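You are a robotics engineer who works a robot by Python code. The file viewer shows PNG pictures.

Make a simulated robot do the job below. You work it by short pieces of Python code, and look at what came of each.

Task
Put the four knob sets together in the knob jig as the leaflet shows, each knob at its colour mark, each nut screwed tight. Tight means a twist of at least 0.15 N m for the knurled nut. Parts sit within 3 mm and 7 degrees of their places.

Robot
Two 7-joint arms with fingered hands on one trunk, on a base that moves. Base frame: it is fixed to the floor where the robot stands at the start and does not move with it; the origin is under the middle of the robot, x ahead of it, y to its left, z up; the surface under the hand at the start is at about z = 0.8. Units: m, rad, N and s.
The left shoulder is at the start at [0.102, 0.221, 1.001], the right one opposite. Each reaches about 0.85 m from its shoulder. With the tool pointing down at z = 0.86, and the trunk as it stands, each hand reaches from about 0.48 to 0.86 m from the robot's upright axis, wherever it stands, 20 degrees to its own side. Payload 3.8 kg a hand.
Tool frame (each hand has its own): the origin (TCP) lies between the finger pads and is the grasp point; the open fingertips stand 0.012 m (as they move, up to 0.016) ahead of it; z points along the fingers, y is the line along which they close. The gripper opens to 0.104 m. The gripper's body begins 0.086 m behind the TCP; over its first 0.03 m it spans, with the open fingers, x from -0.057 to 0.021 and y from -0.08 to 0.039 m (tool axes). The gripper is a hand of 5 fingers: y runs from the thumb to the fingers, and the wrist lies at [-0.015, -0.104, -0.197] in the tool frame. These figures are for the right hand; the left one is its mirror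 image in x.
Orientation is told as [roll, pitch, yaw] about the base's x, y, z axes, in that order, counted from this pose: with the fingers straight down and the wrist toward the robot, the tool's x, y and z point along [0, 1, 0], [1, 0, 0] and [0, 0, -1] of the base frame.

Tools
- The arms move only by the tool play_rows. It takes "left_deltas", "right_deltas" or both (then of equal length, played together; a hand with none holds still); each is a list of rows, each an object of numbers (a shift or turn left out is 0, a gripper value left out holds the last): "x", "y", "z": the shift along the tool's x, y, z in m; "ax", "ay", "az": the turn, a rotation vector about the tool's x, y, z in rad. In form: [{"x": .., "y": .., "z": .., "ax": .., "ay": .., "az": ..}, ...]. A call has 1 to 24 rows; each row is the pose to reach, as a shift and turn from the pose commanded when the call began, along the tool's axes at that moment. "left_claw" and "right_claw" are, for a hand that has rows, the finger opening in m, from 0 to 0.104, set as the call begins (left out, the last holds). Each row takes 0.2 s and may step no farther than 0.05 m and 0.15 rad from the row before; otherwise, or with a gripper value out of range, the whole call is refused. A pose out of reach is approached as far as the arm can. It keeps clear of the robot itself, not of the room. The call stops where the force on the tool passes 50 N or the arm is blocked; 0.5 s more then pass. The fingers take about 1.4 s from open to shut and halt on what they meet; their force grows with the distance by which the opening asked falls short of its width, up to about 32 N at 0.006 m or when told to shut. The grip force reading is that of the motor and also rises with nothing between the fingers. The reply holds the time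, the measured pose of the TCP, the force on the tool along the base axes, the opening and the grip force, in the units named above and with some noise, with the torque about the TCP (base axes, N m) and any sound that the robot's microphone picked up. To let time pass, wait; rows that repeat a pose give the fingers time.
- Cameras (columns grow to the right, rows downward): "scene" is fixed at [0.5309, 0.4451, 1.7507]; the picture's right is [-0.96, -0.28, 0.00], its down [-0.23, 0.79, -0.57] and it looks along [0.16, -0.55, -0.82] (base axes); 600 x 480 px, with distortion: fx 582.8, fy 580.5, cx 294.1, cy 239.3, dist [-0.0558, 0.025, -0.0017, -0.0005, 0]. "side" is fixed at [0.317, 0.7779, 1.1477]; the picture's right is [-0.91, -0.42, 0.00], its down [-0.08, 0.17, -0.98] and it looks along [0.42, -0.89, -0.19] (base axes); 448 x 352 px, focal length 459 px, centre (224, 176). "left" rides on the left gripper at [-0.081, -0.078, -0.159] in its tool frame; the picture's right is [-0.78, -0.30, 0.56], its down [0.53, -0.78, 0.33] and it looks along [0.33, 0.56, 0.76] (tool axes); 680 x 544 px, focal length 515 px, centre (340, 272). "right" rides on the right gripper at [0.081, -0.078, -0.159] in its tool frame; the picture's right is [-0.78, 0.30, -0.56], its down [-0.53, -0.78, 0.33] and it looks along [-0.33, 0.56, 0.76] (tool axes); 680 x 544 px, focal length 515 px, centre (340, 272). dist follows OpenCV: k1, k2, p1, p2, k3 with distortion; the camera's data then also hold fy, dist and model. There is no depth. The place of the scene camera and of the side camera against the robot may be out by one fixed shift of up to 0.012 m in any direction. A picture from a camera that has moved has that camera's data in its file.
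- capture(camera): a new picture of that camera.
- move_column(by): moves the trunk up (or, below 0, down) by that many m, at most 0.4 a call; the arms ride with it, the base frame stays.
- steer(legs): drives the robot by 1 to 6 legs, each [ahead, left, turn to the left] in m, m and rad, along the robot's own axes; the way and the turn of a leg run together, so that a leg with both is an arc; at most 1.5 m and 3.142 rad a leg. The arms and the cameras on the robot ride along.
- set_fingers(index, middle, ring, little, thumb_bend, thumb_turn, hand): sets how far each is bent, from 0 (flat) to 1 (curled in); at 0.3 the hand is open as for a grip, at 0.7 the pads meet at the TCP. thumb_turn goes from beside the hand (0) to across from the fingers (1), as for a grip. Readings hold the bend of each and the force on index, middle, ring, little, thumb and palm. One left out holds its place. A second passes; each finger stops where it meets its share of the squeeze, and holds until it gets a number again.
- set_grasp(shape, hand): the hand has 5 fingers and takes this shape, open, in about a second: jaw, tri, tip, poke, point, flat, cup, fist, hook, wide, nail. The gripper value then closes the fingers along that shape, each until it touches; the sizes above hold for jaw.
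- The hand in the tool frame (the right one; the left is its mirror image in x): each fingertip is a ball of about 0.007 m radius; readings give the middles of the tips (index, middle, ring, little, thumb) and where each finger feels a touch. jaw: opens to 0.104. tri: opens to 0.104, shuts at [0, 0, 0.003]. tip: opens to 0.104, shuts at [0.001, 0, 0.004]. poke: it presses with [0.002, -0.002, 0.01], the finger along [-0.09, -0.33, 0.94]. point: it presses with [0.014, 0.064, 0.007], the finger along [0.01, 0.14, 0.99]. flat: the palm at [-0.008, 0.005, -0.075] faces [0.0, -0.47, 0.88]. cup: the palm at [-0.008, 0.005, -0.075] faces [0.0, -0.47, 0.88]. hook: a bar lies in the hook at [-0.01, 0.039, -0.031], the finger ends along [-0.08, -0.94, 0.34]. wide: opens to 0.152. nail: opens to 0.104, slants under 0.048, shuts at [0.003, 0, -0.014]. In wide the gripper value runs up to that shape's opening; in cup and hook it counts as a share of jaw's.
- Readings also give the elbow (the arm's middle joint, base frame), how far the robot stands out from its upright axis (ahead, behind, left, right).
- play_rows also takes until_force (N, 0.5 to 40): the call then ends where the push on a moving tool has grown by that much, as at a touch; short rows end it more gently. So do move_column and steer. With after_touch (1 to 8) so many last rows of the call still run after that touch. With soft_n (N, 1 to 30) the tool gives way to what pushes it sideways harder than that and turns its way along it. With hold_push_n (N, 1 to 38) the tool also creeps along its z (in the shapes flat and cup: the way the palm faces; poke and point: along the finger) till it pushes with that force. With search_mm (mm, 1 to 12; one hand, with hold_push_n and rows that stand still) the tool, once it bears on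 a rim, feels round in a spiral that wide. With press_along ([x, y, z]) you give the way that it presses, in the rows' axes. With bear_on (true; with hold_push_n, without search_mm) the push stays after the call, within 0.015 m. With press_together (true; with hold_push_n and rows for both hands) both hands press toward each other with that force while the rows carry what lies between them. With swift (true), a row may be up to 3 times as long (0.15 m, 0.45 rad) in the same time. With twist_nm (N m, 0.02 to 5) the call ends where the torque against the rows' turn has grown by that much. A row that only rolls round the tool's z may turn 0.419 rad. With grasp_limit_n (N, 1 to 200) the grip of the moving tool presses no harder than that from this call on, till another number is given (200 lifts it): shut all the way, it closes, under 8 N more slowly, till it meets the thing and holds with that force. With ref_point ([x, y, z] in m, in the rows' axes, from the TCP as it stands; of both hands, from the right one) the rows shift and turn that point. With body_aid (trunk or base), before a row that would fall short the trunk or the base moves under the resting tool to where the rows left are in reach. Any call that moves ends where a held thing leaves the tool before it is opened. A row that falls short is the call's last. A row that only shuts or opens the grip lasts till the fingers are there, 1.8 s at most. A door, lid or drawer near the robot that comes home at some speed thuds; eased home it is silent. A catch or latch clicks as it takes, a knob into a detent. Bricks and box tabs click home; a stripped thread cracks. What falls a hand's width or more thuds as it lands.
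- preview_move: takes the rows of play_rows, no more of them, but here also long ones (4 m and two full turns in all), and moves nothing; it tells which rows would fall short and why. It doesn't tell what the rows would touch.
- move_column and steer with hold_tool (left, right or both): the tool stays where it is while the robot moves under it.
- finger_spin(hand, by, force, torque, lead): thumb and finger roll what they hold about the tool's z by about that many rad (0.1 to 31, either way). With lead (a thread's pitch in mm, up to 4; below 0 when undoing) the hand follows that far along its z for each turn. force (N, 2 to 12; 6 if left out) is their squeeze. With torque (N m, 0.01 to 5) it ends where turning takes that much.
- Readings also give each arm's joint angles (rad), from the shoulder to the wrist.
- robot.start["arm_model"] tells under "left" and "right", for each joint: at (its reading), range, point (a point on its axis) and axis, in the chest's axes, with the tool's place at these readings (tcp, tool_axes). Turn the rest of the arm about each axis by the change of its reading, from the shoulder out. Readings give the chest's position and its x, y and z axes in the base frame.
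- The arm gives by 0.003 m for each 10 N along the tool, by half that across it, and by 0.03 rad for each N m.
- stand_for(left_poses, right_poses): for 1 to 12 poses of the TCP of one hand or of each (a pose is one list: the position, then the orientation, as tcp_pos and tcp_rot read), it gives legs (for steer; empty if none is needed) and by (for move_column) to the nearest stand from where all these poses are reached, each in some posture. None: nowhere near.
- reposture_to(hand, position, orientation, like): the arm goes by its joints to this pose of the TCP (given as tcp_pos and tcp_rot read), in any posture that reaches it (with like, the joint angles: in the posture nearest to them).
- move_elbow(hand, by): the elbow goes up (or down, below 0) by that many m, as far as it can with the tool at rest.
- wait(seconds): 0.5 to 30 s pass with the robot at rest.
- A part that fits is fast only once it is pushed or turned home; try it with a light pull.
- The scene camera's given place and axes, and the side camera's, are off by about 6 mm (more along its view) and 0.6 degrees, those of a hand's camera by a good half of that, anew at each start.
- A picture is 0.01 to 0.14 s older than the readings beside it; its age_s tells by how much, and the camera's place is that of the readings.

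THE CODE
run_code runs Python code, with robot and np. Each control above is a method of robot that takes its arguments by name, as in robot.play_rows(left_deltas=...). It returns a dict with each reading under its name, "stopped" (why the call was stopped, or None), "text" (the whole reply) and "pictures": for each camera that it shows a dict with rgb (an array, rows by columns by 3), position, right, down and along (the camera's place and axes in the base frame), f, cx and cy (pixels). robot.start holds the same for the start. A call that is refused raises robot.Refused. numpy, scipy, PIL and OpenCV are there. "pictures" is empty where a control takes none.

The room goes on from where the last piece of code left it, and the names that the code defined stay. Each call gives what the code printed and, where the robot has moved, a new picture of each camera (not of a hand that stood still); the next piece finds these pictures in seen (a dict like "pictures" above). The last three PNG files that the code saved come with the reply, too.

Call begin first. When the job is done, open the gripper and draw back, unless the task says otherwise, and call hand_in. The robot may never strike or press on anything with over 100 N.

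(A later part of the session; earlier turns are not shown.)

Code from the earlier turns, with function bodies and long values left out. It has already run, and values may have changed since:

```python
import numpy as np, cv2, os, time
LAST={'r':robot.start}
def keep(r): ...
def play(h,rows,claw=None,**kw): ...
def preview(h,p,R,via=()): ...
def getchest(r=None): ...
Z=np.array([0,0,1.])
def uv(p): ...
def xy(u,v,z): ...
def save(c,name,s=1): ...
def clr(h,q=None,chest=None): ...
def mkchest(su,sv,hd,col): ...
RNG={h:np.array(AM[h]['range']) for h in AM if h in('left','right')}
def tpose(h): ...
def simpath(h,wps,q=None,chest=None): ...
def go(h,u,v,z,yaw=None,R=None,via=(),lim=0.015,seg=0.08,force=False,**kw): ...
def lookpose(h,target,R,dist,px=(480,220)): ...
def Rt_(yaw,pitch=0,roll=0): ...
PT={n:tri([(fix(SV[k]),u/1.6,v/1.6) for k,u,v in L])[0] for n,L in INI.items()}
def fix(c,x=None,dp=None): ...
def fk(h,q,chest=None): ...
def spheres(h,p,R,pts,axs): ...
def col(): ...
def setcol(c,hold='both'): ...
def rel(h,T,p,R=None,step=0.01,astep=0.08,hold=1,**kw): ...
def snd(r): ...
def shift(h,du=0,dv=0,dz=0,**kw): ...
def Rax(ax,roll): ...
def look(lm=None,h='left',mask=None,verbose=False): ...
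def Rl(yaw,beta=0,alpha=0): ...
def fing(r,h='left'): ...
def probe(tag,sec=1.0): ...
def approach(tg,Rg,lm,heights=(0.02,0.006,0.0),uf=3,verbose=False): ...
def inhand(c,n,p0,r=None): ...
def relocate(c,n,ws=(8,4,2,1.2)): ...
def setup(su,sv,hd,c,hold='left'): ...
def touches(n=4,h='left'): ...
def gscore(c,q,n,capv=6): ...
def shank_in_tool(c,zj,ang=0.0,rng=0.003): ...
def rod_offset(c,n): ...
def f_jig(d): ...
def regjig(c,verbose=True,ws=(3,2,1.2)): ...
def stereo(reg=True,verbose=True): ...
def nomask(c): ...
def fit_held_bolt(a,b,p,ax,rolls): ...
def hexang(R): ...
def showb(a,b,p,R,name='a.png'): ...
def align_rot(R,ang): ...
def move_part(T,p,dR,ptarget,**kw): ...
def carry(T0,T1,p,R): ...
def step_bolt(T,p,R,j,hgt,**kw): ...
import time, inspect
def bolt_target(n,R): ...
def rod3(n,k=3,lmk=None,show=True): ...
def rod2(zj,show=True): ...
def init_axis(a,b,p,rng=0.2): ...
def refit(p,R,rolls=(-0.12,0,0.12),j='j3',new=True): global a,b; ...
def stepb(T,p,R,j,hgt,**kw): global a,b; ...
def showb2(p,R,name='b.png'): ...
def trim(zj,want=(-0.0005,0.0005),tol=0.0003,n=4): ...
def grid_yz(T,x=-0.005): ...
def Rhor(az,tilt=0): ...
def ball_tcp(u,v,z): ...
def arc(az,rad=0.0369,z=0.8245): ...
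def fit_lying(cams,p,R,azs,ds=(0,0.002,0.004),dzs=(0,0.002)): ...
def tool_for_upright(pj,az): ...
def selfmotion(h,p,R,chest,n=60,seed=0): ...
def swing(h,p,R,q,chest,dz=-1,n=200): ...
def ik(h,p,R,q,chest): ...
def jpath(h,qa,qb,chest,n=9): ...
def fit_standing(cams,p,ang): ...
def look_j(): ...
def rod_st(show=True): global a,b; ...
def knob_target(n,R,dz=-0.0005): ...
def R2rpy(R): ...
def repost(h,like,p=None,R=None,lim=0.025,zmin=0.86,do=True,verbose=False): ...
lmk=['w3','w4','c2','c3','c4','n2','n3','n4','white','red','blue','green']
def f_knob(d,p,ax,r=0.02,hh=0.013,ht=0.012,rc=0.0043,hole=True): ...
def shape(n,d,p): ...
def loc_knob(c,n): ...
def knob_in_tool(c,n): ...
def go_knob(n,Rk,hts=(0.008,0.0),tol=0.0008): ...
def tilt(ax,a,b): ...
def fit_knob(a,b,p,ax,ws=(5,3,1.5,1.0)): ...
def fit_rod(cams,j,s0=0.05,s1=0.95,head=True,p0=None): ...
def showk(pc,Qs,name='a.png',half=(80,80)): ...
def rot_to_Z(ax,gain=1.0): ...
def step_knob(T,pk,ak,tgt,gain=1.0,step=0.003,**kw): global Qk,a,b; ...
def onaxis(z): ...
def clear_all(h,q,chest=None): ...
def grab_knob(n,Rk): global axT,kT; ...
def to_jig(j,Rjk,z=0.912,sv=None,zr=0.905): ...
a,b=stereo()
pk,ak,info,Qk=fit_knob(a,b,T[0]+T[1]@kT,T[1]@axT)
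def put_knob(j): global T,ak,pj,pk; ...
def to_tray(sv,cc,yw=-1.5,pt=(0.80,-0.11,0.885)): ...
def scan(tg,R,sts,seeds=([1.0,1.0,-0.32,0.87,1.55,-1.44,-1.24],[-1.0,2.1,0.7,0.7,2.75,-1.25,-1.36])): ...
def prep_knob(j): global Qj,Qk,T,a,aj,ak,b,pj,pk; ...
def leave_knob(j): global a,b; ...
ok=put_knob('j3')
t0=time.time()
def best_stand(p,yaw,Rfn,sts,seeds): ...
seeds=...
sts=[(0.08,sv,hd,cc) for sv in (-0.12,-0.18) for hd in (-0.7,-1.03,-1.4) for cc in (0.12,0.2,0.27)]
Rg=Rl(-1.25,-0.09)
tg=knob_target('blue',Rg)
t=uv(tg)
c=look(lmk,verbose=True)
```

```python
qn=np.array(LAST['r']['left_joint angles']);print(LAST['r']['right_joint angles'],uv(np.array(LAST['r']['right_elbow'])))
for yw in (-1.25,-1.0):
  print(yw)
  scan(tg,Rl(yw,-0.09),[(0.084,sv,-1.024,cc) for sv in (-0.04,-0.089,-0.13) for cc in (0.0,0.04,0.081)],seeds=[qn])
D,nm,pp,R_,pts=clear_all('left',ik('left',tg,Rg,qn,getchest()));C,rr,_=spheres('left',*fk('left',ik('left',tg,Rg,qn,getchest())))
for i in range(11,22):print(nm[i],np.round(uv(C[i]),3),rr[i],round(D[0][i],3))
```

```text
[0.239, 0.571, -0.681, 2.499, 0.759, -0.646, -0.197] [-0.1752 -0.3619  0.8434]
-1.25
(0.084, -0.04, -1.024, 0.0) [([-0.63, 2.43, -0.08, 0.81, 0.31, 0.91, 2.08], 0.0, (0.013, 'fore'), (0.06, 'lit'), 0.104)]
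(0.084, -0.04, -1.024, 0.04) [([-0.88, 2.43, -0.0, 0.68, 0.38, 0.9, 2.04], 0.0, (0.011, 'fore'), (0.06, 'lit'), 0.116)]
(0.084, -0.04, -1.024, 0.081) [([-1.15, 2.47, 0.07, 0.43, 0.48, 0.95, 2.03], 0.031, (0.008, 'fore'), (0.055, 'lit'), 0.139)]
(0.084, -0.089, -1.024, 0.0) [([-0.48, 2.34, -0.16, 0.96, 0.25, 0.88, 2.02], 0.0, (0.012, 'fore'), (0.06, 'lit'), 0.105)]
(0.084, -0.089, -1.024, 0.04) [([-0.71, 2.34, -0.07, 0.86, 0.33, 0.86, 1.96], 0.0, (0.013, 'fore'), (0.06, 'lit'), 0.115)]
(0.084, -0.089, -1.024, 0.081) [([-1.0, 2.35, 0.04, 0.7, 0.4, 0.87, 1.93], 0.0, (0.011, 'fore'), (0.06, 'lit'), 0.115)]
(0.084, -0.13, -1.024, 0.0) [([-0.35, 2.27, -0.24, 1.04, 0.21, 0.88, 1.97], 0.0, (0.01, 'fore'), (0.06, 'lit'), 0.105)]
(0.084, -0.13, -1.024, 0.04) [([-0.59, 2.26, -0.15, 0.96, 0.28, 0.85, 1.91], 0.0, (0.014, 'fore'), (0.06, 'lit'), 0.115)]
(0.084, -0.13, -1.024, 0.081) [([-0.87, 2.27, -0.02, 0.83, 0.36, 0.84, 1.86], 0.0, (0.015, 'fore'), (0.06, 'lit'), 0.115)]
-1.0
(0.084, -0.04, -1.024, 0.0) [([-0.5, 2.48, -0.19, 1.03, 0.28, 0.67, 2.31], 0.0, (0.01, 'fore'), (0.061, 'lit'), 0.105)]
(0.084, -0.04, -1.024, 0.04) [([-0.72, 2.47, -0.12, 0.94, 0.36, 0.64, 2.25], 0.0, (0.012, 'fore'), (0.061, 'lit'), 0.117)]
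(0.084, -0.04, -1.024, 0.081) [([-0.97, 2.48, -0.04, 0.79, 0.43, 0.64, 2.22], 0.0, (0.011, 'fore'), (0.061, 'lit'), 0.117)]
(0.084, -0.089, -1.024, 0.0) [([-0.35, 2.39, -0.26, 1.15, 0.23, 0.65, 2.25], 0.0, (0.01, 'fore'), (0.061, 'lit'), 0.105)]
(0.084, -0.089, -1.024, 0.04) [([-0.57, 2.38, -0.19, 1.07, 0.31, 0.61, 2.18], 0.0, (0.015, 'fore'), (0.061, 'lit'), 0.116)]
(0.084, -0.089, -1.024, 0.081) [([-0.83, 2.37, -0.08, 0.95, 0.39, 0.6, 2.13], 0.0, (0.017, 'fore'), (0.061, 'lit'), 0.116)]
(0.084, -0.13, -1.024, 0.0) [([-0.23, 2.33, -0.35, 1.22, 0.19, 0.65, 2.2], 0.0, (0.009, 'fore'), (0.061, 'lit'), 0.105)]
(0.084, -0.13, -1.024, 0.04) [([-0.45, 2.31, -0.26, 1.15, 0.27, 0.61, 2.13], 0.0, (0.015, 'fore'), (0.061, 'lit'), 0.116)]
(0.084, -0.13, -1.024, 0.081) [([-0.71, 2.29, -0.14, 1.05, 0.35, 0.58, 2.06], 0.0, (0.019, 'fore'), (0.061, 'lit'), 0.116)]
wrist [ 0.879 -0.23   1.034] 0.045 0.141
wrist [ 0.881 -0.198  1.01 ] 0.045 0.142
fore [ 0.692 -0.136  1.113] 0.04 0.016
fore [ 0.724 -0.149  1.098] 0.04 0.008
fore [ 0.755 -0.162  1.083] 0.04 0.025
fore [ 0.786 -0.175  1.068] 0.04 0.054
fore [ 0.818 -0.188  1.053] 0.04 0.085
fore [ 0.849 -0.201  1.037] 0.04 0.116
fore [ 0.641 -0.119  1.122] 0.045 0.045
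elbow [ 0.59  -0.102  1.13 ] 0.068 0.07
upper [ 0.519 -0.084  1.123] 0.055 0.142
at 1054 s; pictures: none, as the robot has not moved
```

```python
ch=getchest()
for be,al,yw in ((-0.09,0,-1.25),(-0.2,0,-1.25),(-0.09,0,-1.0),(-0.2,0,-1.0),(-0.25,0,-0.8)):
    Rx=Rl(yw,be,al);q=ik('left',tg,Rx,qn,ch);print(be,al,yw,'err',round(np.linalg.norm(fk('left',q,ch)[0]-tg),4))
    for dz in (-1,1):
        P=swing('left',tg,Rx,q,ch,dz=dz,n=50)
        print('   ',[(round(float(fk('left',qq,ch)[2][3][2]),3),round(float(uv(fk('left',qq,ch)[2][3])[1]),3),clr('left',qq,ch)['hook'][0],round(float(qq[0]),2)) for qq in P[::8]],clr('left',q,ch)['wall'])
```

```text
-0.09 0 -1.25 err 0.0
    [(1.13, -0.102, 0.008, -1.09), (1.126, -0.09, 0.014, -1.11), (1.119, -0.079, 0.02, -1.14)] (0.06, 'lit')
    [(1.13, -0.102, 0.008, -1.09), (1.133, -0.116, 0.002, -1.09), (1.132, -0.13, -0.003, -1.11), (1.128, -0.144, -0.009, -1.15)] (0.06, 'lit')
-0.2 0 -1.25 err 0.1037
    [(1.119, -0.112, 0.027, -1.15)] (0.043, 'lit')
    [(1.119, -0.112, 0.027, -1.15)] (0.043, 'lit')
-0.09 0 -1.0 err 0.0
    [(1.169, -0.096, 0.016, -0.9), (1.163, -0.08, 0.019, -0.91), (1.154, -0.065, 0.023, -0.92), (1.144, -0.052, 0.027, -0.96), (1.132, -0.041, 0.031, -1.03), (1.119, -0.031, 0.034, -1.12)] (0.061, 'lit')
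    [(1.169, -0.096, 0.016, -0.9), (1.172, -0.114, 0.013, -0.92), (1.172, -0.134, 0.009, -0.95)] (0.061, 'lit')
-0.2 0 -1.0 err 0.0
    [(1.147, -0.095, 0.014, -1.0), (1.141, -0.08, 0.021, -1.01), (1.133, -0.067, 0.027, -1.04), (1.124, -0.055, 0.033, -1.1)] (0.056, 'lit')
    [(1.147, -0.095, 0.014, -1.0), (1.15, -0.111, 0.007, -1.01), (1.149, -0.128, 0.0, -1.04)] (0.056, 'lit')
-0.25 0 -0.8 err 0.0
    [(1.167, -0.088, 0.019, -0.9), (1.16, -0.071, 0.024, -0.9), (1.152, -0.057, 0.029, -0.92), (1.142, -0.044, 0.034, -0.96), (1.13, -0.033, 0.039, -1.02), (1.117, -0.023, 0.043, -1.12)] (0.058, 'lit')
    [(1.167, -0.088, 0.019, -0.9), (1.17, -0.106, 0.013, -0.92), (1.17, -0.127, 0.007, -0.95)] (0.058, 'lit')
at 1054 s; pictures: none, as the robot has not moved
```

```python
Rg=Rl(-1.0,-0.09);tg=knob_target('blue',Rg);t=uv(tg)
go('right',0.35,-0.43,0.93,R=Rt_(0.15,-0.8))
go('left',t[0],t[1],t[2]+0.06,R=Rg)
setcol(0.03);print(clr('left'),LAST['r']['left_joint angles'])
r=keep(robot.move_elbow(hand='left',by=-0.05));print(clr('left'),r['left_joint angles'],uv(np.array(r['left_elbow'])))
print(simpath('left',[(tg,Rg)]),preview('left',tg,Rg)[:40])
```

```text
right at [ 0.3501 -0.429   0.9314] 0.151 {'hook': (0.215, 'tip'), 'knob': (0.684, 'tip'), 'wall': (0.643, 'tip'), 'table': (0.228, 'wrist')} q [0.511, 0.674, -0.604, 2.262, 1.243, -0.59, -0.391]
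left at [ 0.8817 -0.3236  0.8878] -0.999 {'hook': (0.048, 'fore'), 'knob': (0.263, 'wrist'), 'wall': (0.061, 'lit'), 'table': (0.177, 'wrist')} q [-0.74, 2.398, -0.133, 0.949, 0.291, 0.677, 2.239]
col 0.03 None
{'hook': (0.042, 'fore'), 'knob': (0.263, 'wrist'), 'wall': (0.061, 'lit'), 'table': (0.144, 'upper')} [-0.429, 2.438, -0.278, 1.073, 0.267, 0.723, 2.271]
{'hook': (0.046, 'fore'), 'knob': (0.255, 'fore'), 'wall': (0.06, 'lit'), 'table': (0.141, 'upper')} [-0.412, 2.108, 0.239, 1.075, -0.6, 0.773, 2.704] [ 0.5915 -0.0254  1.1385]
(array([-0.5502,  2.0694,  0.281 ,  1.1002, -0.5723,  0.6511,  2.6506]), {'hook': (0.035, 'fore'), 'knob': (0.241, 'fore'), 'wall': (0.06, 'lit'), 'table': (0.12, 'wrist')}, np.float64(2.3671090525995175e-07)) every row is in reach
left fingertips at
at 1059 s; pictures: scene, right, left, side
```

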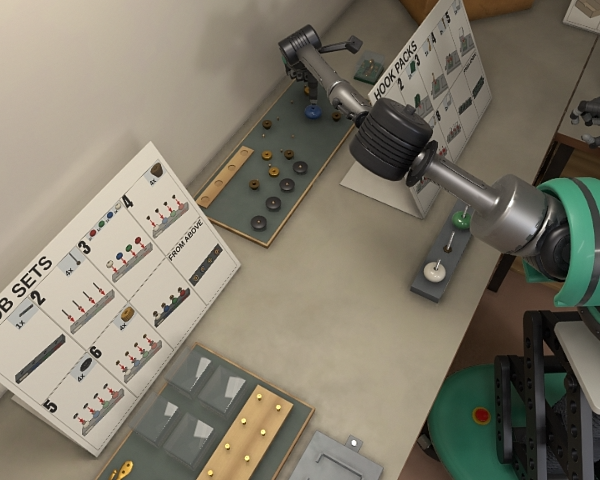

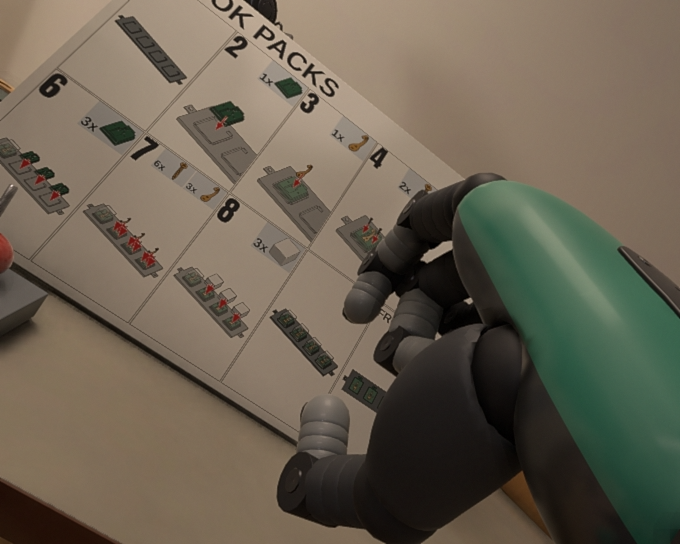

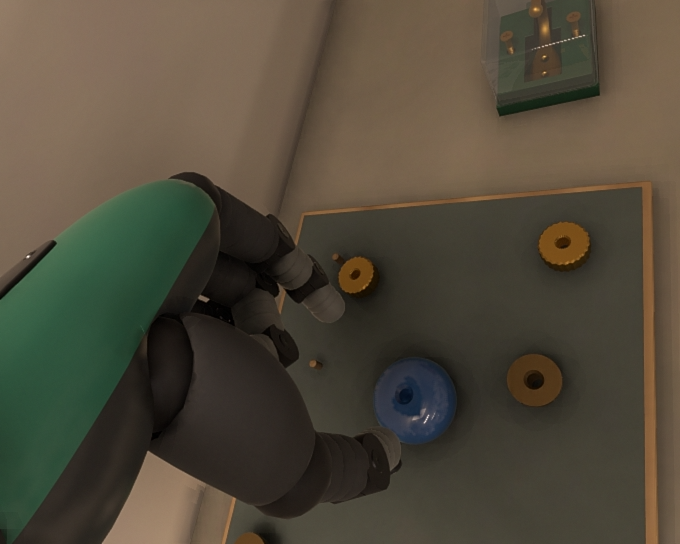

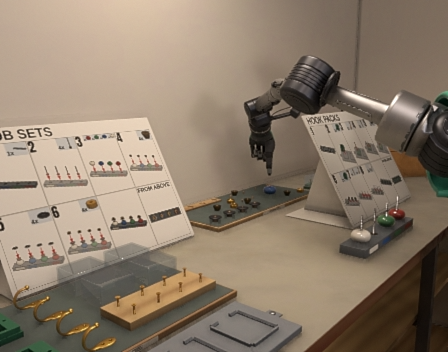

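```python
def go_knob(n,Rk,hts=(0.008,0.0),tol=0.0009):
    c=look(lmk);k,p=knob_in_tool(c,n)
    for hgt in list(hts)+[0,0]:
        T=fix(c)['T'];tg=p-Z*0.0003-Rk@np.array([-0.0005,0.0,0.0032])
        if hgt==0 and np.abs(T[0]-tg).max()<tol:break
        if simpath('left',[(tg+Z*hgt,Rk)])[1]['hook'][0]<0.012:print('tight');return False,c,p
        r=rel('left',T,tg+Z*hgt,Rk,step=0.004,until_force=2);c=look(lmk);k,p=knob_in_tool(c,n);print('   ',clr('left')['hook'])
        if r['stopped']:return False,c,p
    return True,c,p
c=look(lmk);r=rel('left',fix(c)['T'],tg+Z*0.04,Rg,step=0.005);print(clr('left'))
ok=grab_knob('blue',Rg);print(ok,LAST['r']['left_joint angles'])
```

```text
{'hook': (0.04, 'fore'), 'knob': (0.25, 'fore'), 'wall': (0.062, 'lit'), 'table': (0.139, 'upper')}
  knob in tool [ 3.5  1.3 43. ] [(69, 72, 0.21)] tcp z 0.8674
  knob in tool [ 0.9 -1.3 22.2] [(67, 72, 0.28)] tcp z 0.8466
    (0.036, 'fore')
  knob in tool [-0.2  0.1  9.2] [(71, 72, 0.31)] tcp z 0.8333
    (0.034, 'fore')
  knob in tool [-0.5  1.2  2.8] [(70, 72, 0.37)] tcp z 0.8274
    (0.034, 'fore')
  knob in tool [-0.4 -0.6  2.3] [(70, 72, 0.37)] tcp z 0.8267
    (0.034, 'fore')
{'hook': (0.034, 'fore'), 'knob': (0.242, 'fore'), 'wall': (0.061, 'lit'), 'table': (0.122, 'wrist')}
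left t 1070.5 p [0.7773, -0.5302, 0.8267] rot [-0.092, 0.0, -1.25] F [0.5, -0.3, 0.3] M [0.02, 0.03, -0.01] w 0.0321 gf 5.1 stop None
  touch [[-1.2, 17.7, 4.2], [0.7, -18.8, 3.0]] ff 4.4 4.6 w 0.0321 tips [[-0.4, 24.0, 3.8], [-0.2, -24.3, 2.7]] F [ 0.38  0.17 -0.15] z 0.8267
  knob in tool [-0.5 -0.3  2.4] [(65, 72, 0.26)] tcp z 0.8267
  touch [[-0.3, 18.5, 4.4], [-1.3, -19.5, 3.7]] ff 4.6 4.5 w 0.0305 tips [[0.6, 23.8, 4.0], [-1.3, -25.2, 2.1]] F [-0.13 -0.08 -0.76] z 0.8672
True [-0.449, 2.103, 0.23, 1.089, -0.565, 0.726, 2.674]
at 1075 s; pictures: scene, left, side, a.png
```

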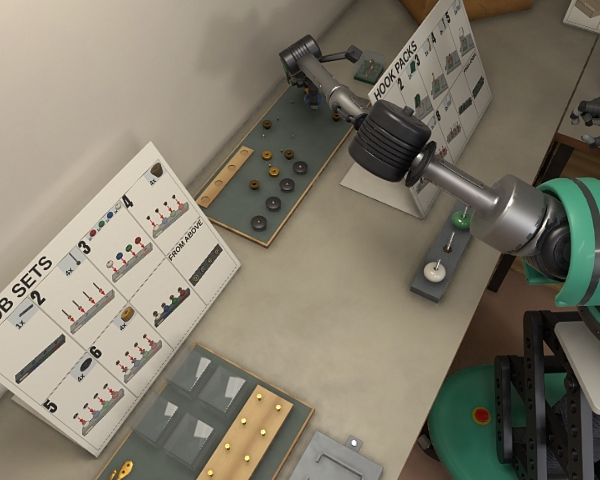

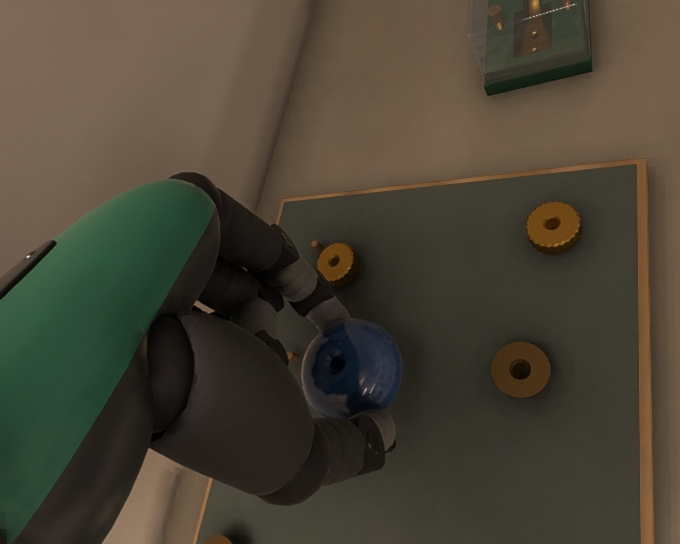

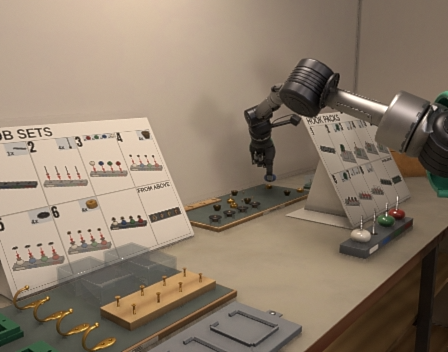

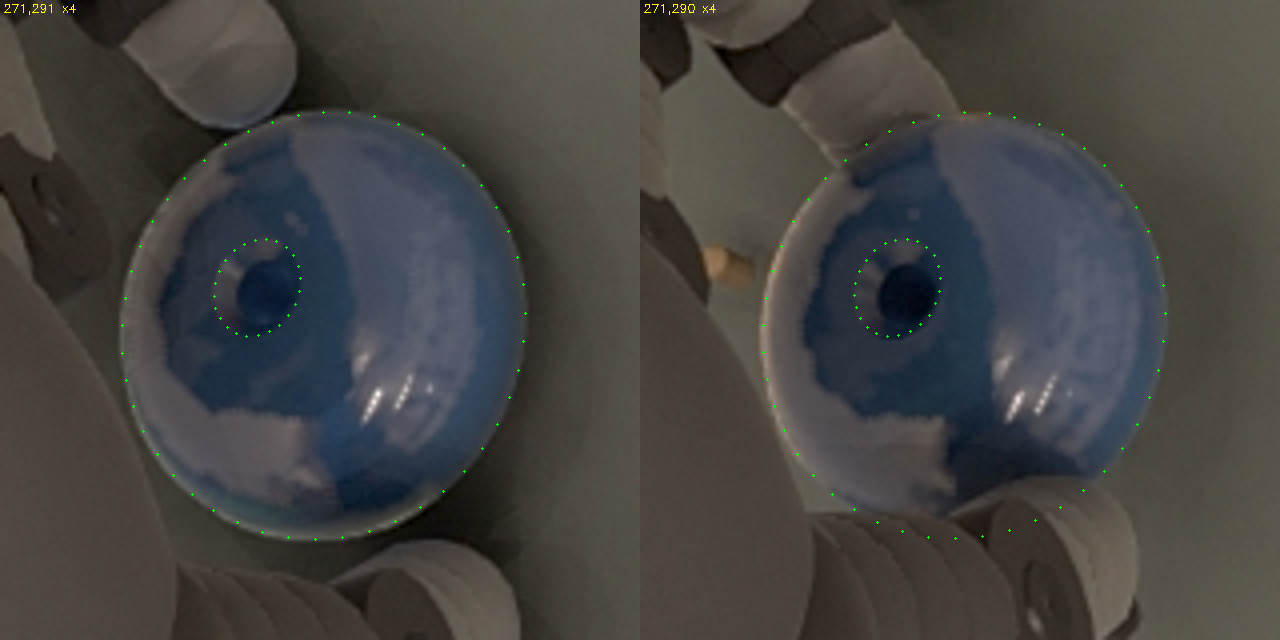

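```python
go('left',0.83,-0.12,0.885,R=Rl(-1.4,-0.09),via=[(0.88,-0.2,0.88,Rl(-1.2,-0.09))],seg=0.05)
to_jig('j2',Rl(-1.55,-0.09))
prep_knob('j2')
```

```text
left at [ 0.8306 -0.1198  0.8842] -1.397 {'hook': (0.111, 'cam'), 'knob': (0.076, 'wrist'), 'wall': (0.112, 'lit'), 'table': (0.141, 'upper')} q [0.778, 1.95, -0.826, 1.3, -0.541, 1.11, 2.051]
col 0.14 None
stand [ 0.0772  0.0982 -1.0259] None [0.63, 0.352, 0.656, 0.462] None
col 0.18 None
left at [ 0.4761 -0.1179  0.9118] -1.55 {'hook': (0.087, 'lit'), 'knob': (0.348, 'wrist'), 'wall': (0.432, 'elbow'), 'table': (0.182, 'wrist')} q [-0.447, 2.487, -0.117, 2.285, -0.871, -0.157, 2.986]
  touch [[1.2, 17.6, 4.2], [0.6, -18.9, 3.2]] ff 4.7 4.4 w 0.0321 tips [[0.6, 21.6, 4.0], [0.1, -24.9, 3.0]] F [-0.05 -0.2  -0.26] z 0.9123
right at [ 0.354  -0.2074  0.9041] 0.152 {'hook': (0.198, 'tip'), 'knob': (0.524, 'tip'), 'wall': (0.637, 'tip'), 'table': (0.209, 'wrist')} q [0.284, 0.565, -0.763, 1.951, 1.531, -0.407, -0.986]
  reg left [-0.2  1.1  0.2  0.7 -0.2  0.8] [(94, 172, 0.25)]
  reg right [ 0.8 -0.2 -0.4  0.2  0.3 -0.3] [(88, 172, 0.27)]
knob [ 0.4765 -0.1161  0.9094] [ 0.0369 -0.0072  0.9993] [(58, 72, 0.29), (42, 48, 0.35)] [ 0.0007 -0.0008  0.0025]
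rod [ 0.4741 -0.1196  0.8214] [-0.0001 -0.0049  1.    ] [(52, 58, 0.19), (53, 58, 0.33)]
every row is in reach
left fingertips at the last pose, as now bent (base frame): [[0.425, -0.251, 0.831], [0.445, -0.231, 0.891], [0.463, -0.232, 0.896], [0.475, -0.234, 0.9], [0.438, -0.205, 0.831]]
at 1096 s; pictures: scene, right, left, side, a.png
```

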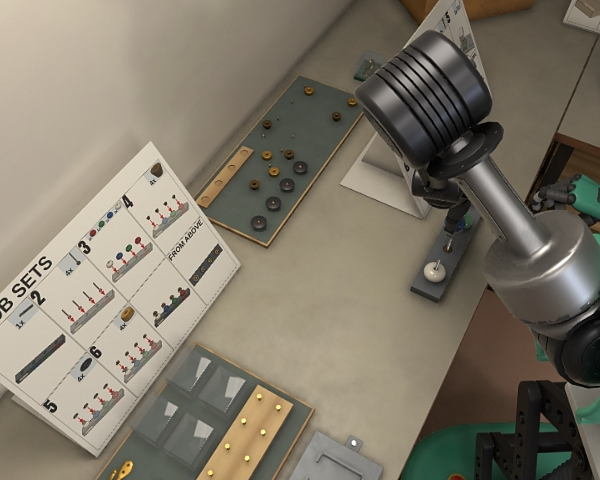

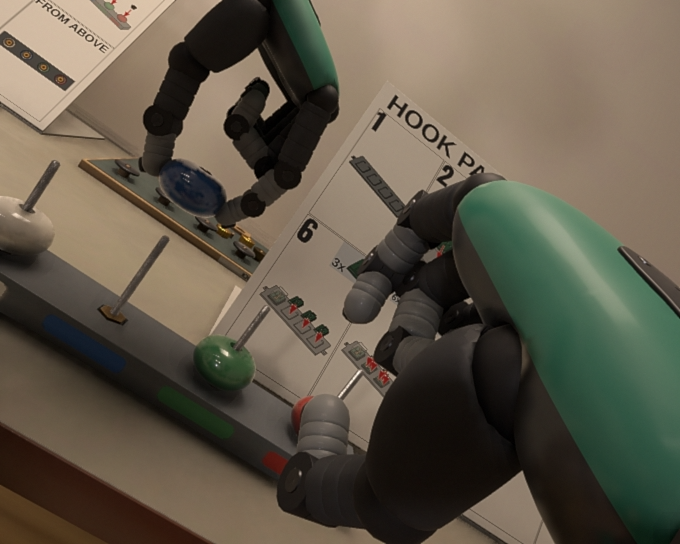

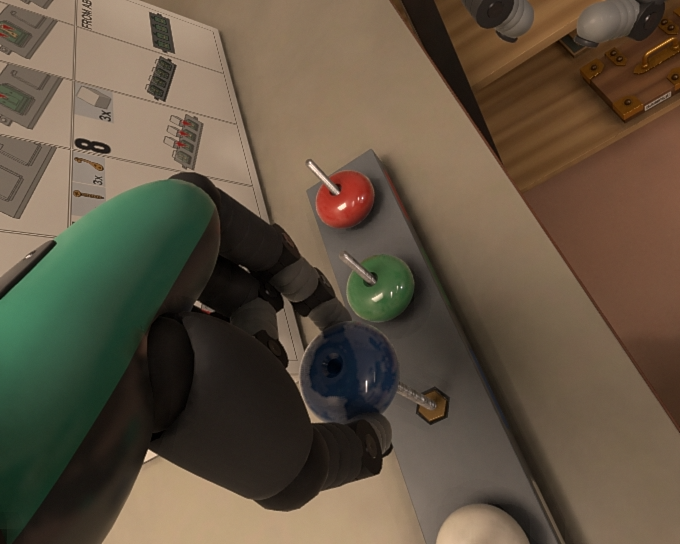

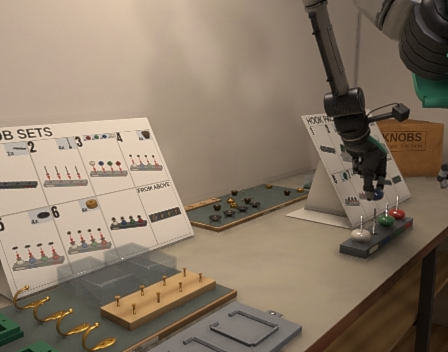

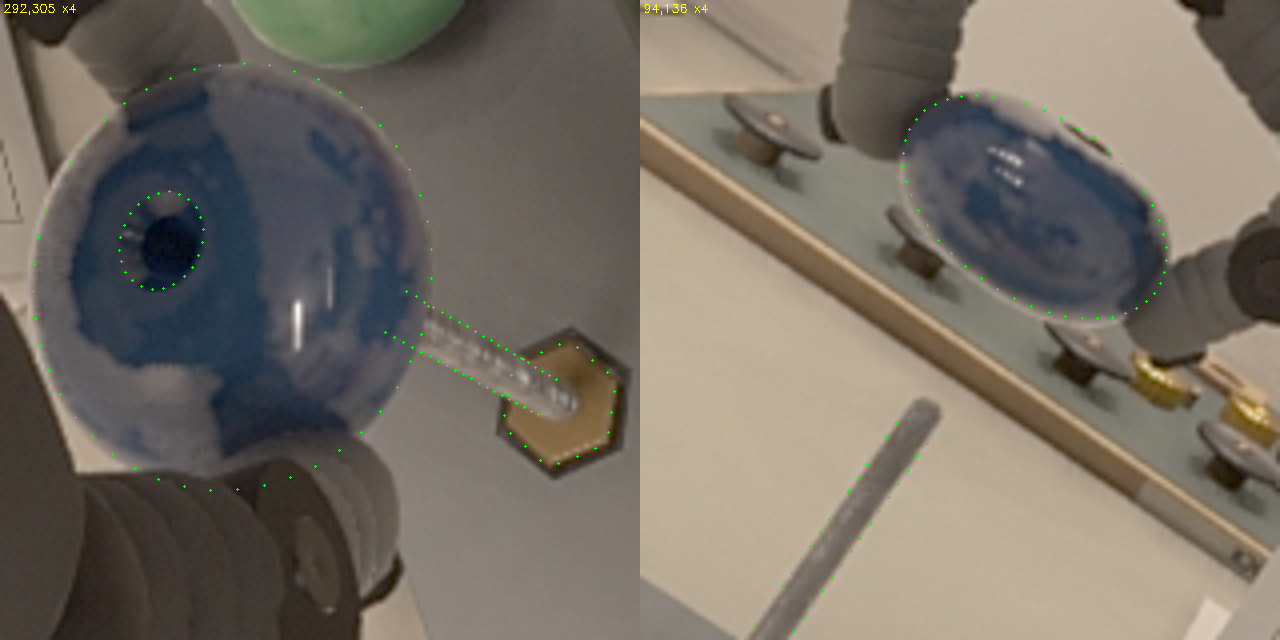

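```python
r=shift('left',dz=0.03,step=0.01)
repost('left',[0.3,1.45,-0.55,2.3,1.05,-0.7,0.35],zmin=0.91,verbose=True)
touches(1)
go('left',0.475,-0.1196,0.912,R=Rl(-1.55,-0.09))
prep_knob('j2')
```

```text
repost to [ 0.35  1.55 -0.5   2.32  1.29 -0.76  0.32] err 0.0 zmin 0.943 dev 0.116 {'hook': (0.049, 'tip'), 'knob': (0.329, 'palm'), 'wall': (0.379, 'lit'), 'table': (0.206, 'wrist')}
   [ 0.476 -0.115  0.943] z [-0.09 -0.01 -1.  ] elbow [0.5  0.19 1.4 ] {'hook': 0.101, 'knob': 0.362, 'wall': 0.44, 'table': 0.212}
   [ 0.499 -0.138  0.968] z [-0.06 -0.17 -0.98] elbow [0.51 0.22 1.39] {'hook': 0.093, 'knob': 0.353, 'wall': 0.431, 'table': 0.216}
   [ 0.528 -0.15   0.988] z [ 0.01 -0.29 -0.96] elbow [0.52 0.25 1.37] {'hook': 0.082, 'knob': 0.348, 'wall': 0.422, 'table': 0.216}
   [ 0.556 -0.152  0.998] z [ 0.1  -0.34 -0.94] elbow [0.53 0.28 1.34] {'hook': 0.07, 'knob': 0.347, 'wall': 0.398, 'table': 0.214}
   [ 0.575 -0.145  0.996] z [ 0.15 -0.32 -0.93] elbow [0.53 0.3  1.32] {'hook': 0.054, 'knob': 0.336, 'wall': 0.383, 'table': 0.211}
   [ 0.579 -0.135  0.983] z [ 0.16 -0.26 -0.95] elbow [0.54 0.31 1.29] {'hook': 0.048, 'knob': 0.33, 'wall': 0.379, 'table': 0.208}
   [ 0.563 -0.125  0.965] z [ 0.11 -0.17 -0.98] elbow [0.54 0.32 1.26] {'hook': 0.057, 'knob': 0.331, 'wall': 0.392, 'table': 0.206}
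   [ 0.528 -0.119  0.949] z [ 0.02 -0.08 -1.  ] elbow [0.55 0.32 1.23] {'hook': 0.074, 'knob': 0.345, 'wall': 0.398, 'table': 0.207}
   [ 0.476 -0.116  0.943] z [-0.09 -0.01 -1.  ] elbow [0.55 0.31 1.19] {'hook': 0.101, 'knob': 0.335, 'wall': 0.395, 'table': 0.211}
Traceback (most recent call last):
  File "code164", line 2, in <module>
    repost('left',[0.3,1.45,-0.55,2.3,1.05,-0.7,0.35],zmin=0.91,verbose=True)
    ~~~~~~^^^^^^^^^^^^^^^^^^^^^^^^^^^^^^^^^^^^^^^^^^^^^^^^^^^^^^^^^^^^^^^^^^^
  File "code140", line 16, in repost
    r=keep(robot.reposture_to(hand=h,position=[float(x) for x in p],orientation=[float(x) for x in R2rpy(R)],like=[float(x) for x in qb]));snd(r);print('  now',np.round(uv(pose(h)[0]),4),r[h+'_joint angles'],r['stopped'],'col',round(col(),3))
           ~~~~~~~~~~~~~~~~~~^^^^^^^^^^^^^^^^^^^^^^^^^^^^^^^^^^^^^^^^^^^^^^^^^^^^^^^^^^^^^^^^^^^^^^^^^^^^^^^^^^^^^^^^^^^^^^^^^^^^^^^^^^^^
Refused: it found no way there; nothing moved
at 1097 s; pictures: scene, left, side
```

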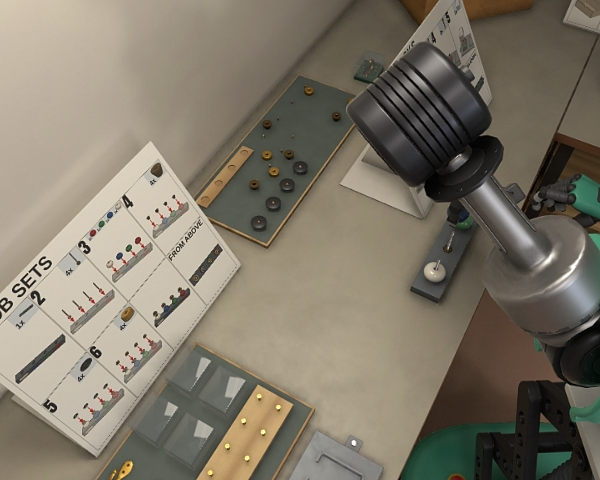

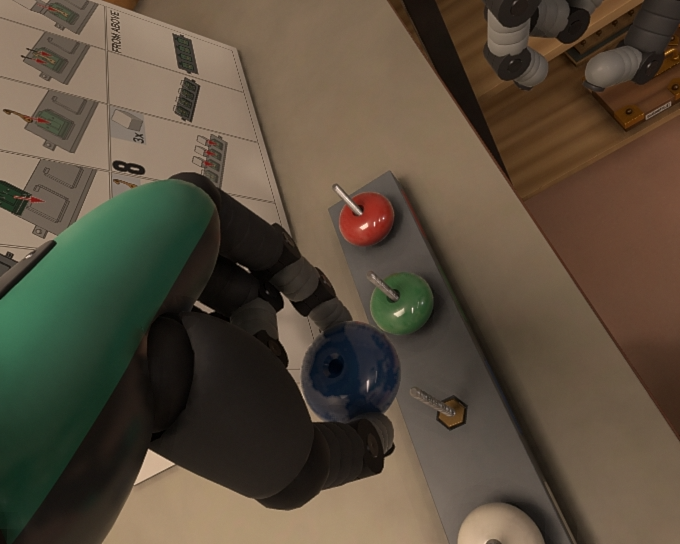

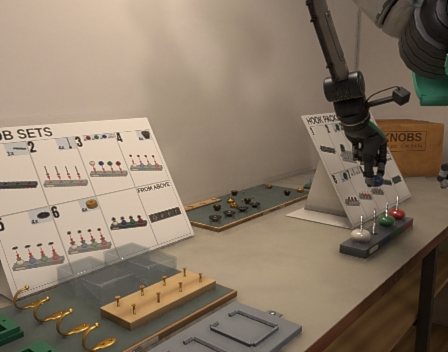

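```python
r=keep(robot.move_elbow(hand='left',by=-0.10));print(r['stopped'],r['left_joint angles'],uv(np.array(r['left_elbow'])),tpose('left'),clr('left'))
touches(1)
```

```text
None [-0.274, 2.274, -0.108, 2.316, 1.319, -0.124, 0.705] [0.5273 0.2201 1.3708] (array([ 0.4765, -0.1164,  0.9427]), np.float64(-1.549908575468799)) {'hook': (0.1, 'lit'), 'knob': (0.369, 'body'), 'wall': (0.419, 'elbow'), 'table': (0.208, 'wrist')}
  touch [[-0.2, 17.9, 4.1], [-0.2, -18.7, 2.8]] ff 4.6 4.6 w 0.0317 tips [[0.3, 22.1, 4.0], [-0.8, -24.6, 3.0]] F [-0.11  0.19 -0.45] z 0.9413
at 1100 s; pictures: scene, side
```

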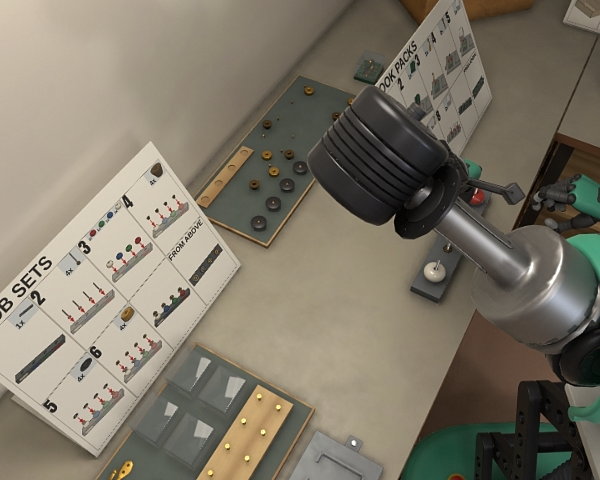

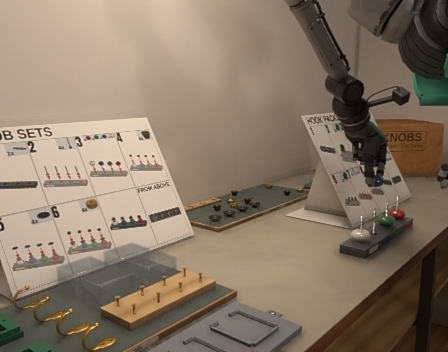

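```python
r=keep(robot.move_elbow(hand='left',by=-0.10));print(r['stopped'],r['left_joint angles'],uv(np.array(r['left_elbow'])))
go('left',0.475,-0.1196,0.912,R=Rl(-1.55,-0.09))
prep_knob('j2')
ok=put_knob('j2');showk(pk,(Qk,));print(ok,LAST['r']['left_joint angles'])
if ok:leave_knob('j2')
```

```text
None [-0.244, 1.874, -0.016, 2.309, 1.36, -0.476, 0.44] [0.5499 0.2824 1.2831]
left at [ 0.4746 -0.12    0.9129] -1.55 {'hook': (0.087, 'lit'), 'knob': (0.359, 'body'), 'wall': (0.384, 'elbow'), 'table': (0.18, 'wrist')} q [-0.469, 1.868, 0.122, 2.285, 1.185, -0.447, 0.564]
  reg left [-0.5  0.6  0.2  0.5 -0.3  0.3] [(92, 172, 0.28)]
  reg right [-0.3 -0.3  0.3  0.8  1.  -0.2] [(89, 172, 0.24)]
knob [ 0.4749 -0.117   0.9094] [ 0.0352 -0.0273  0.999 ] [(63, 72, 0.29), (39, 48, 0.28)] [ 0.0007 -0.0007  0.0033]
rod [ 0.4741 -0.1197  0.8214] [ 0.0085 -0.0061  0.9999] [(50, 58, 0.21), (56, 58, 0.33)]
every row is in reach
left fingertips at the last pose, as now bent (base frame): [[0.425, -0.252, 0.831], [0.443, -0.232, 0.891], [0.461, -0.233, 0.897], [0.474, -0.235, 0.901], [0.436, -0.207, 0.832
every row is in reach
left fingertips at the last pose, as n
  F [-0.6, -1.0, -1.1] knob-target [ 1.1 -0.2 -0.2] z 0.8917 axis [0.019 0.004] [(62, 72, 0.29), (37, 48, 0.32)] in tool [ 0.9 -0.5  3.7]
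  F [0.0, -0.6, -1.4] knob-target [-0.4  0.3 -0.9] z 0.891 axis [0.011 0.002] [(58, 72, 0.25), (39, 48, 0.23)] in tool [ 0.9 -0.4  3.8]
  F [-0.3, -0.4, -0.9] knob-target [-0.2 -0.1  0.7] z 0.8806 axis [ 0.008 -0.007] [(62, 72, 0.28), (41, 48, 0.3)] in tool [ 0.7 -0.7  3.4]
  F [0.6, -0.1, 0.3] knob-target [ 0.7 -0.2 -1.5] z 0.8645 axis [0.006 0.016] [(64, 72, 0.3), (37, 48, 0.28)] in tool [ 0.9 -0.4  3.7]
  F [-0.2, -0.1, -0.8] knob-target [-0.8  0.3  1.5] z 0.8525 axis [-0.001  0.02 ] [(60, 72, 0.34), (43, 48, 0.28)] in tool [ 0.4 -1.   2.8]
  F [0.2, 0.4, -0.7] knob-target [ 0.2 -0.  -0.3] z 0.8377 axis [-0.002  0.026] [(59, 72, 0.34), (37, 48, 0.32)] in tool [ 0.9 -0.4  3.6]
STOP stopped in row 6 (left hand): the force on the tool changed by as much as was asked; the commanded pose now lies on the row's line, as far along as the tool got
  F [0.2, -0.5, 1.0] knob-target [ 0.2 -0.7  1. ] z 0.834 axis [-0.005  0.011] [(53, 72, 0.3), (41, 48, 0.26)] in tool [ 0.6 -1.   2.4]
True [-1.011, 1.906, 0.433, 2.176, 0.642, -0.365, 0.977]
[-0.7 -0.9 14. ] [ 0.0406 -0.0216  0.9989] [(66, 72, 0.22), (41, 48, 0.31)]
at 1126 s; pictures: scene, left, side, a.png, b.png
```

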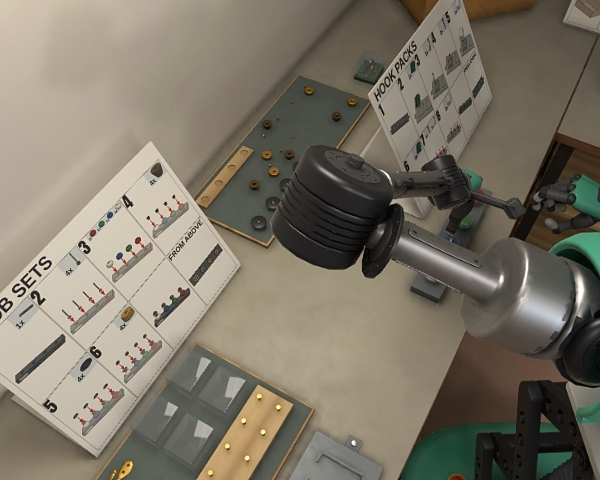

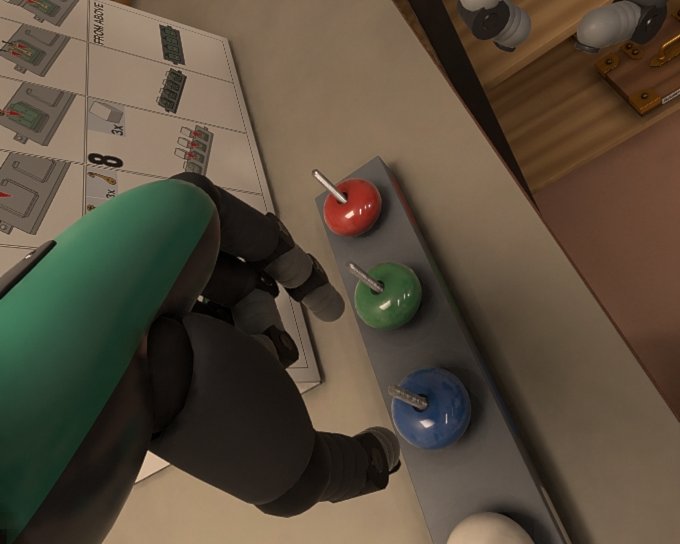

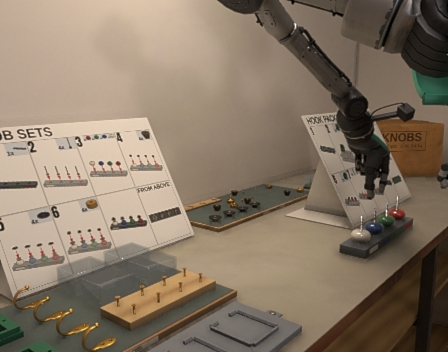

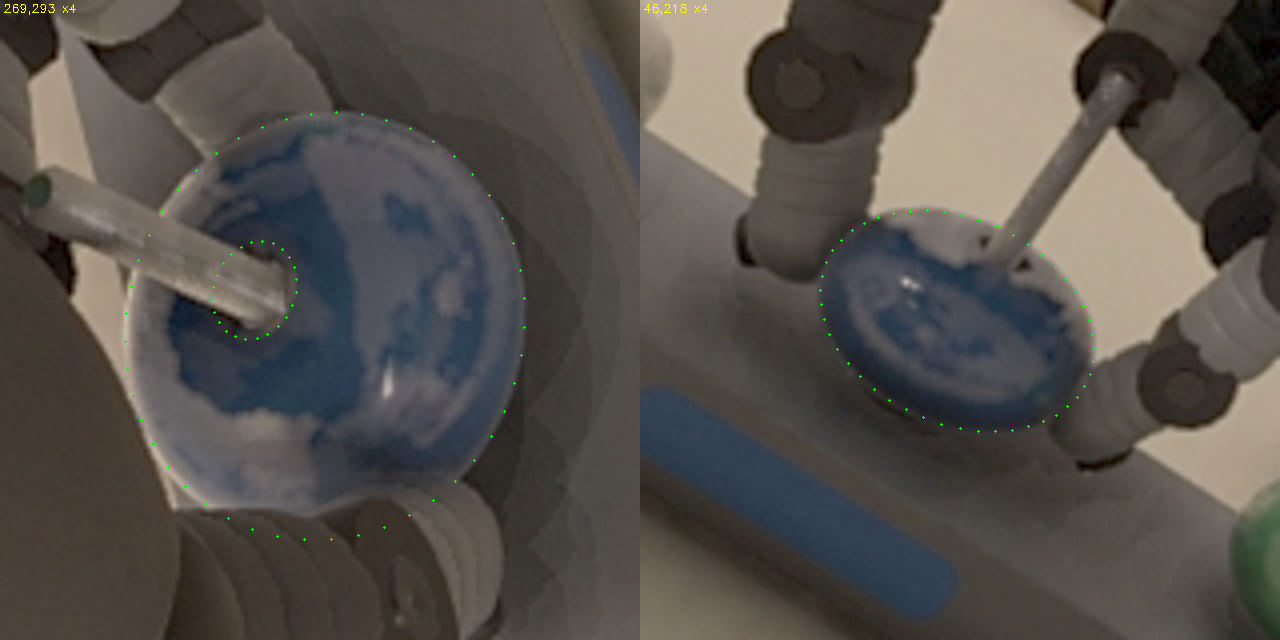

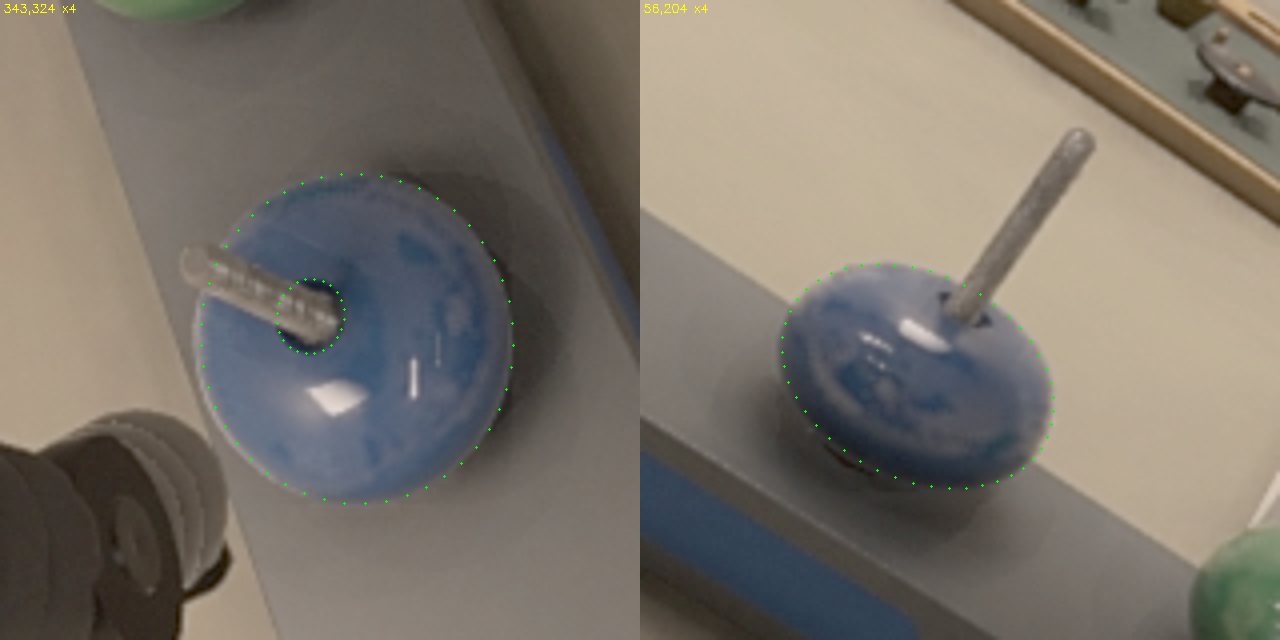

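```python
go('left',0.60,-0.02,0.925,yaw=-1.2,via=[(0.52,-0.07,0.925,-1.5)])
Rv=Rt_(-0.2,-0.55);pv_=lookpose('left',xy(0.868,0.27,0.935),Rv,0.40,px=(490,170));print(pv_,preview('left',xy(*pv_),Rv)[:80],simpath('left',[(xy(*pv_),Rv)]))
```

```text
left at [ 0.6    -0.0214  0.9266] -1.198 {'hook': (0.116, 'idx'), 'knob': (0.228, 'lit'), 'wall': (0.347, 'lit'), 'table': (0.219, 'wrist')} q [0.162, 2.142, -0.698, 2.251, 1.044, -0.187, 0.855]
[0.6684 0.3924 0.9933] left hand would fall short: row 1 (row 1: joint 2, 7 at its end (1 is at the sho (array([ 0.8928,  2.5656, -2.0903,  2.2356,  1.6233,  0.6213,  0.1608]), {'hook': (0.136, 'idx'), 'knob': (0.175, 'tip'), 'wall': (0.336, 'lit'), 'table': (0.161, 'wrist')}, np.float64(0.3267059048803314))
at 1128 s; pictures: scene, left, side
```

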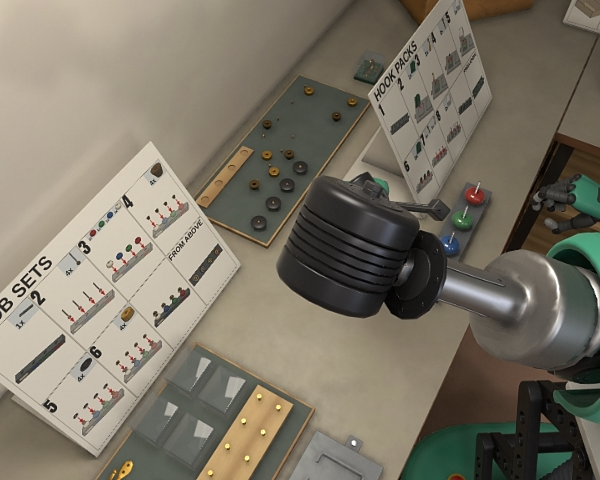

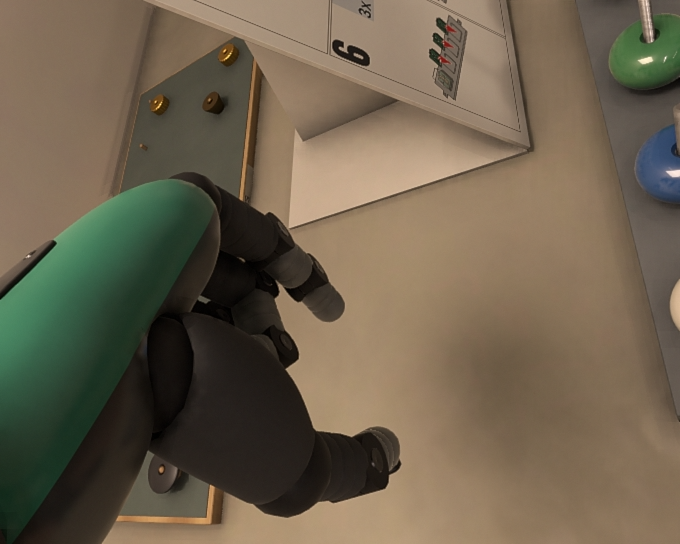

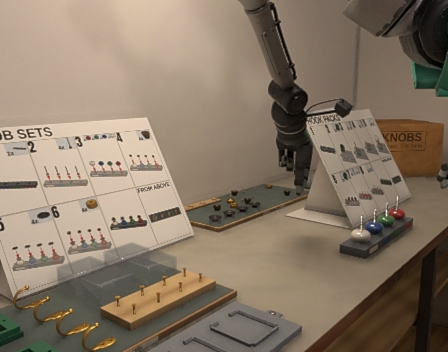

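```python
import os
cands=[]
def consider(name,c):
    if isinstance(c,dict) and 'rgb' in c and 'position' in c and 'along' in c:
        try:
            P=xy(0.868,0.25,0.935);d=P-np.array(c['position']);zc=d@np.array(c['along'])
            if zc>0:
                q=np.array([d@np.array(c['right']),d@np.array(c['down'])])/zc*c['f']+[c['cx'],c['cy']]
                if 0<q[0]<c['rgb'].shape[1] and 0<q[1]<c['rgb'].shape[0]:cands.append((np.linalg.norm(d)/c['f']*500,name,c,q))
        except Exception as e:pass
for k,v in list(globals().items()):
    if k in('cands','seen'):continue
    consider(k,v)
    if isinstance(v,(list,tuple)):
        for i,w in enumerate(v[:200]):consider(f'{k}[{i}]',w)
    elif isinstance(v,dict) and 'rgb' not in v:
        for kk,w in list(v.items())[:200]:consider(f'{k}[{kk}]',w)
cands.sort(key=lambda x:x[0]);print([(round(d,2),n,np.round(q)) for d,n,c,q in cands[:8]]);print(os.listdir('.'))
if cands:save(cands[0][2],'a.png',2)
```

```text
[(np.float64(0.29), 'L1', array([384., 303.])), (np.float64(0.35), 'F2', array([  7., 509.])), (np.float64(0.35), 'TV[11]', array([  7., 509.])), (np.float64(0.63), 'P1[left]', array([454., 196.])), (np.float64(0.64), 'P2[left]', array([455., 196.])), (np.float64(0.77), 'b0', array([152., 154.])), (np.float64(0.79), 'cs[1]', array([205.,  47.])), (np.float64(0.82), 'A1', array([ 13., 515.]))]
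['now.json', '.link', '.new', 'a.png', '.mark', 'c.png', 'nail.png', '.shown', 'd.png', 'tri.png', 'printed.txt', 'pics', 'b.png', 'tip.png']
at 1128 s; pictures: a.png
```

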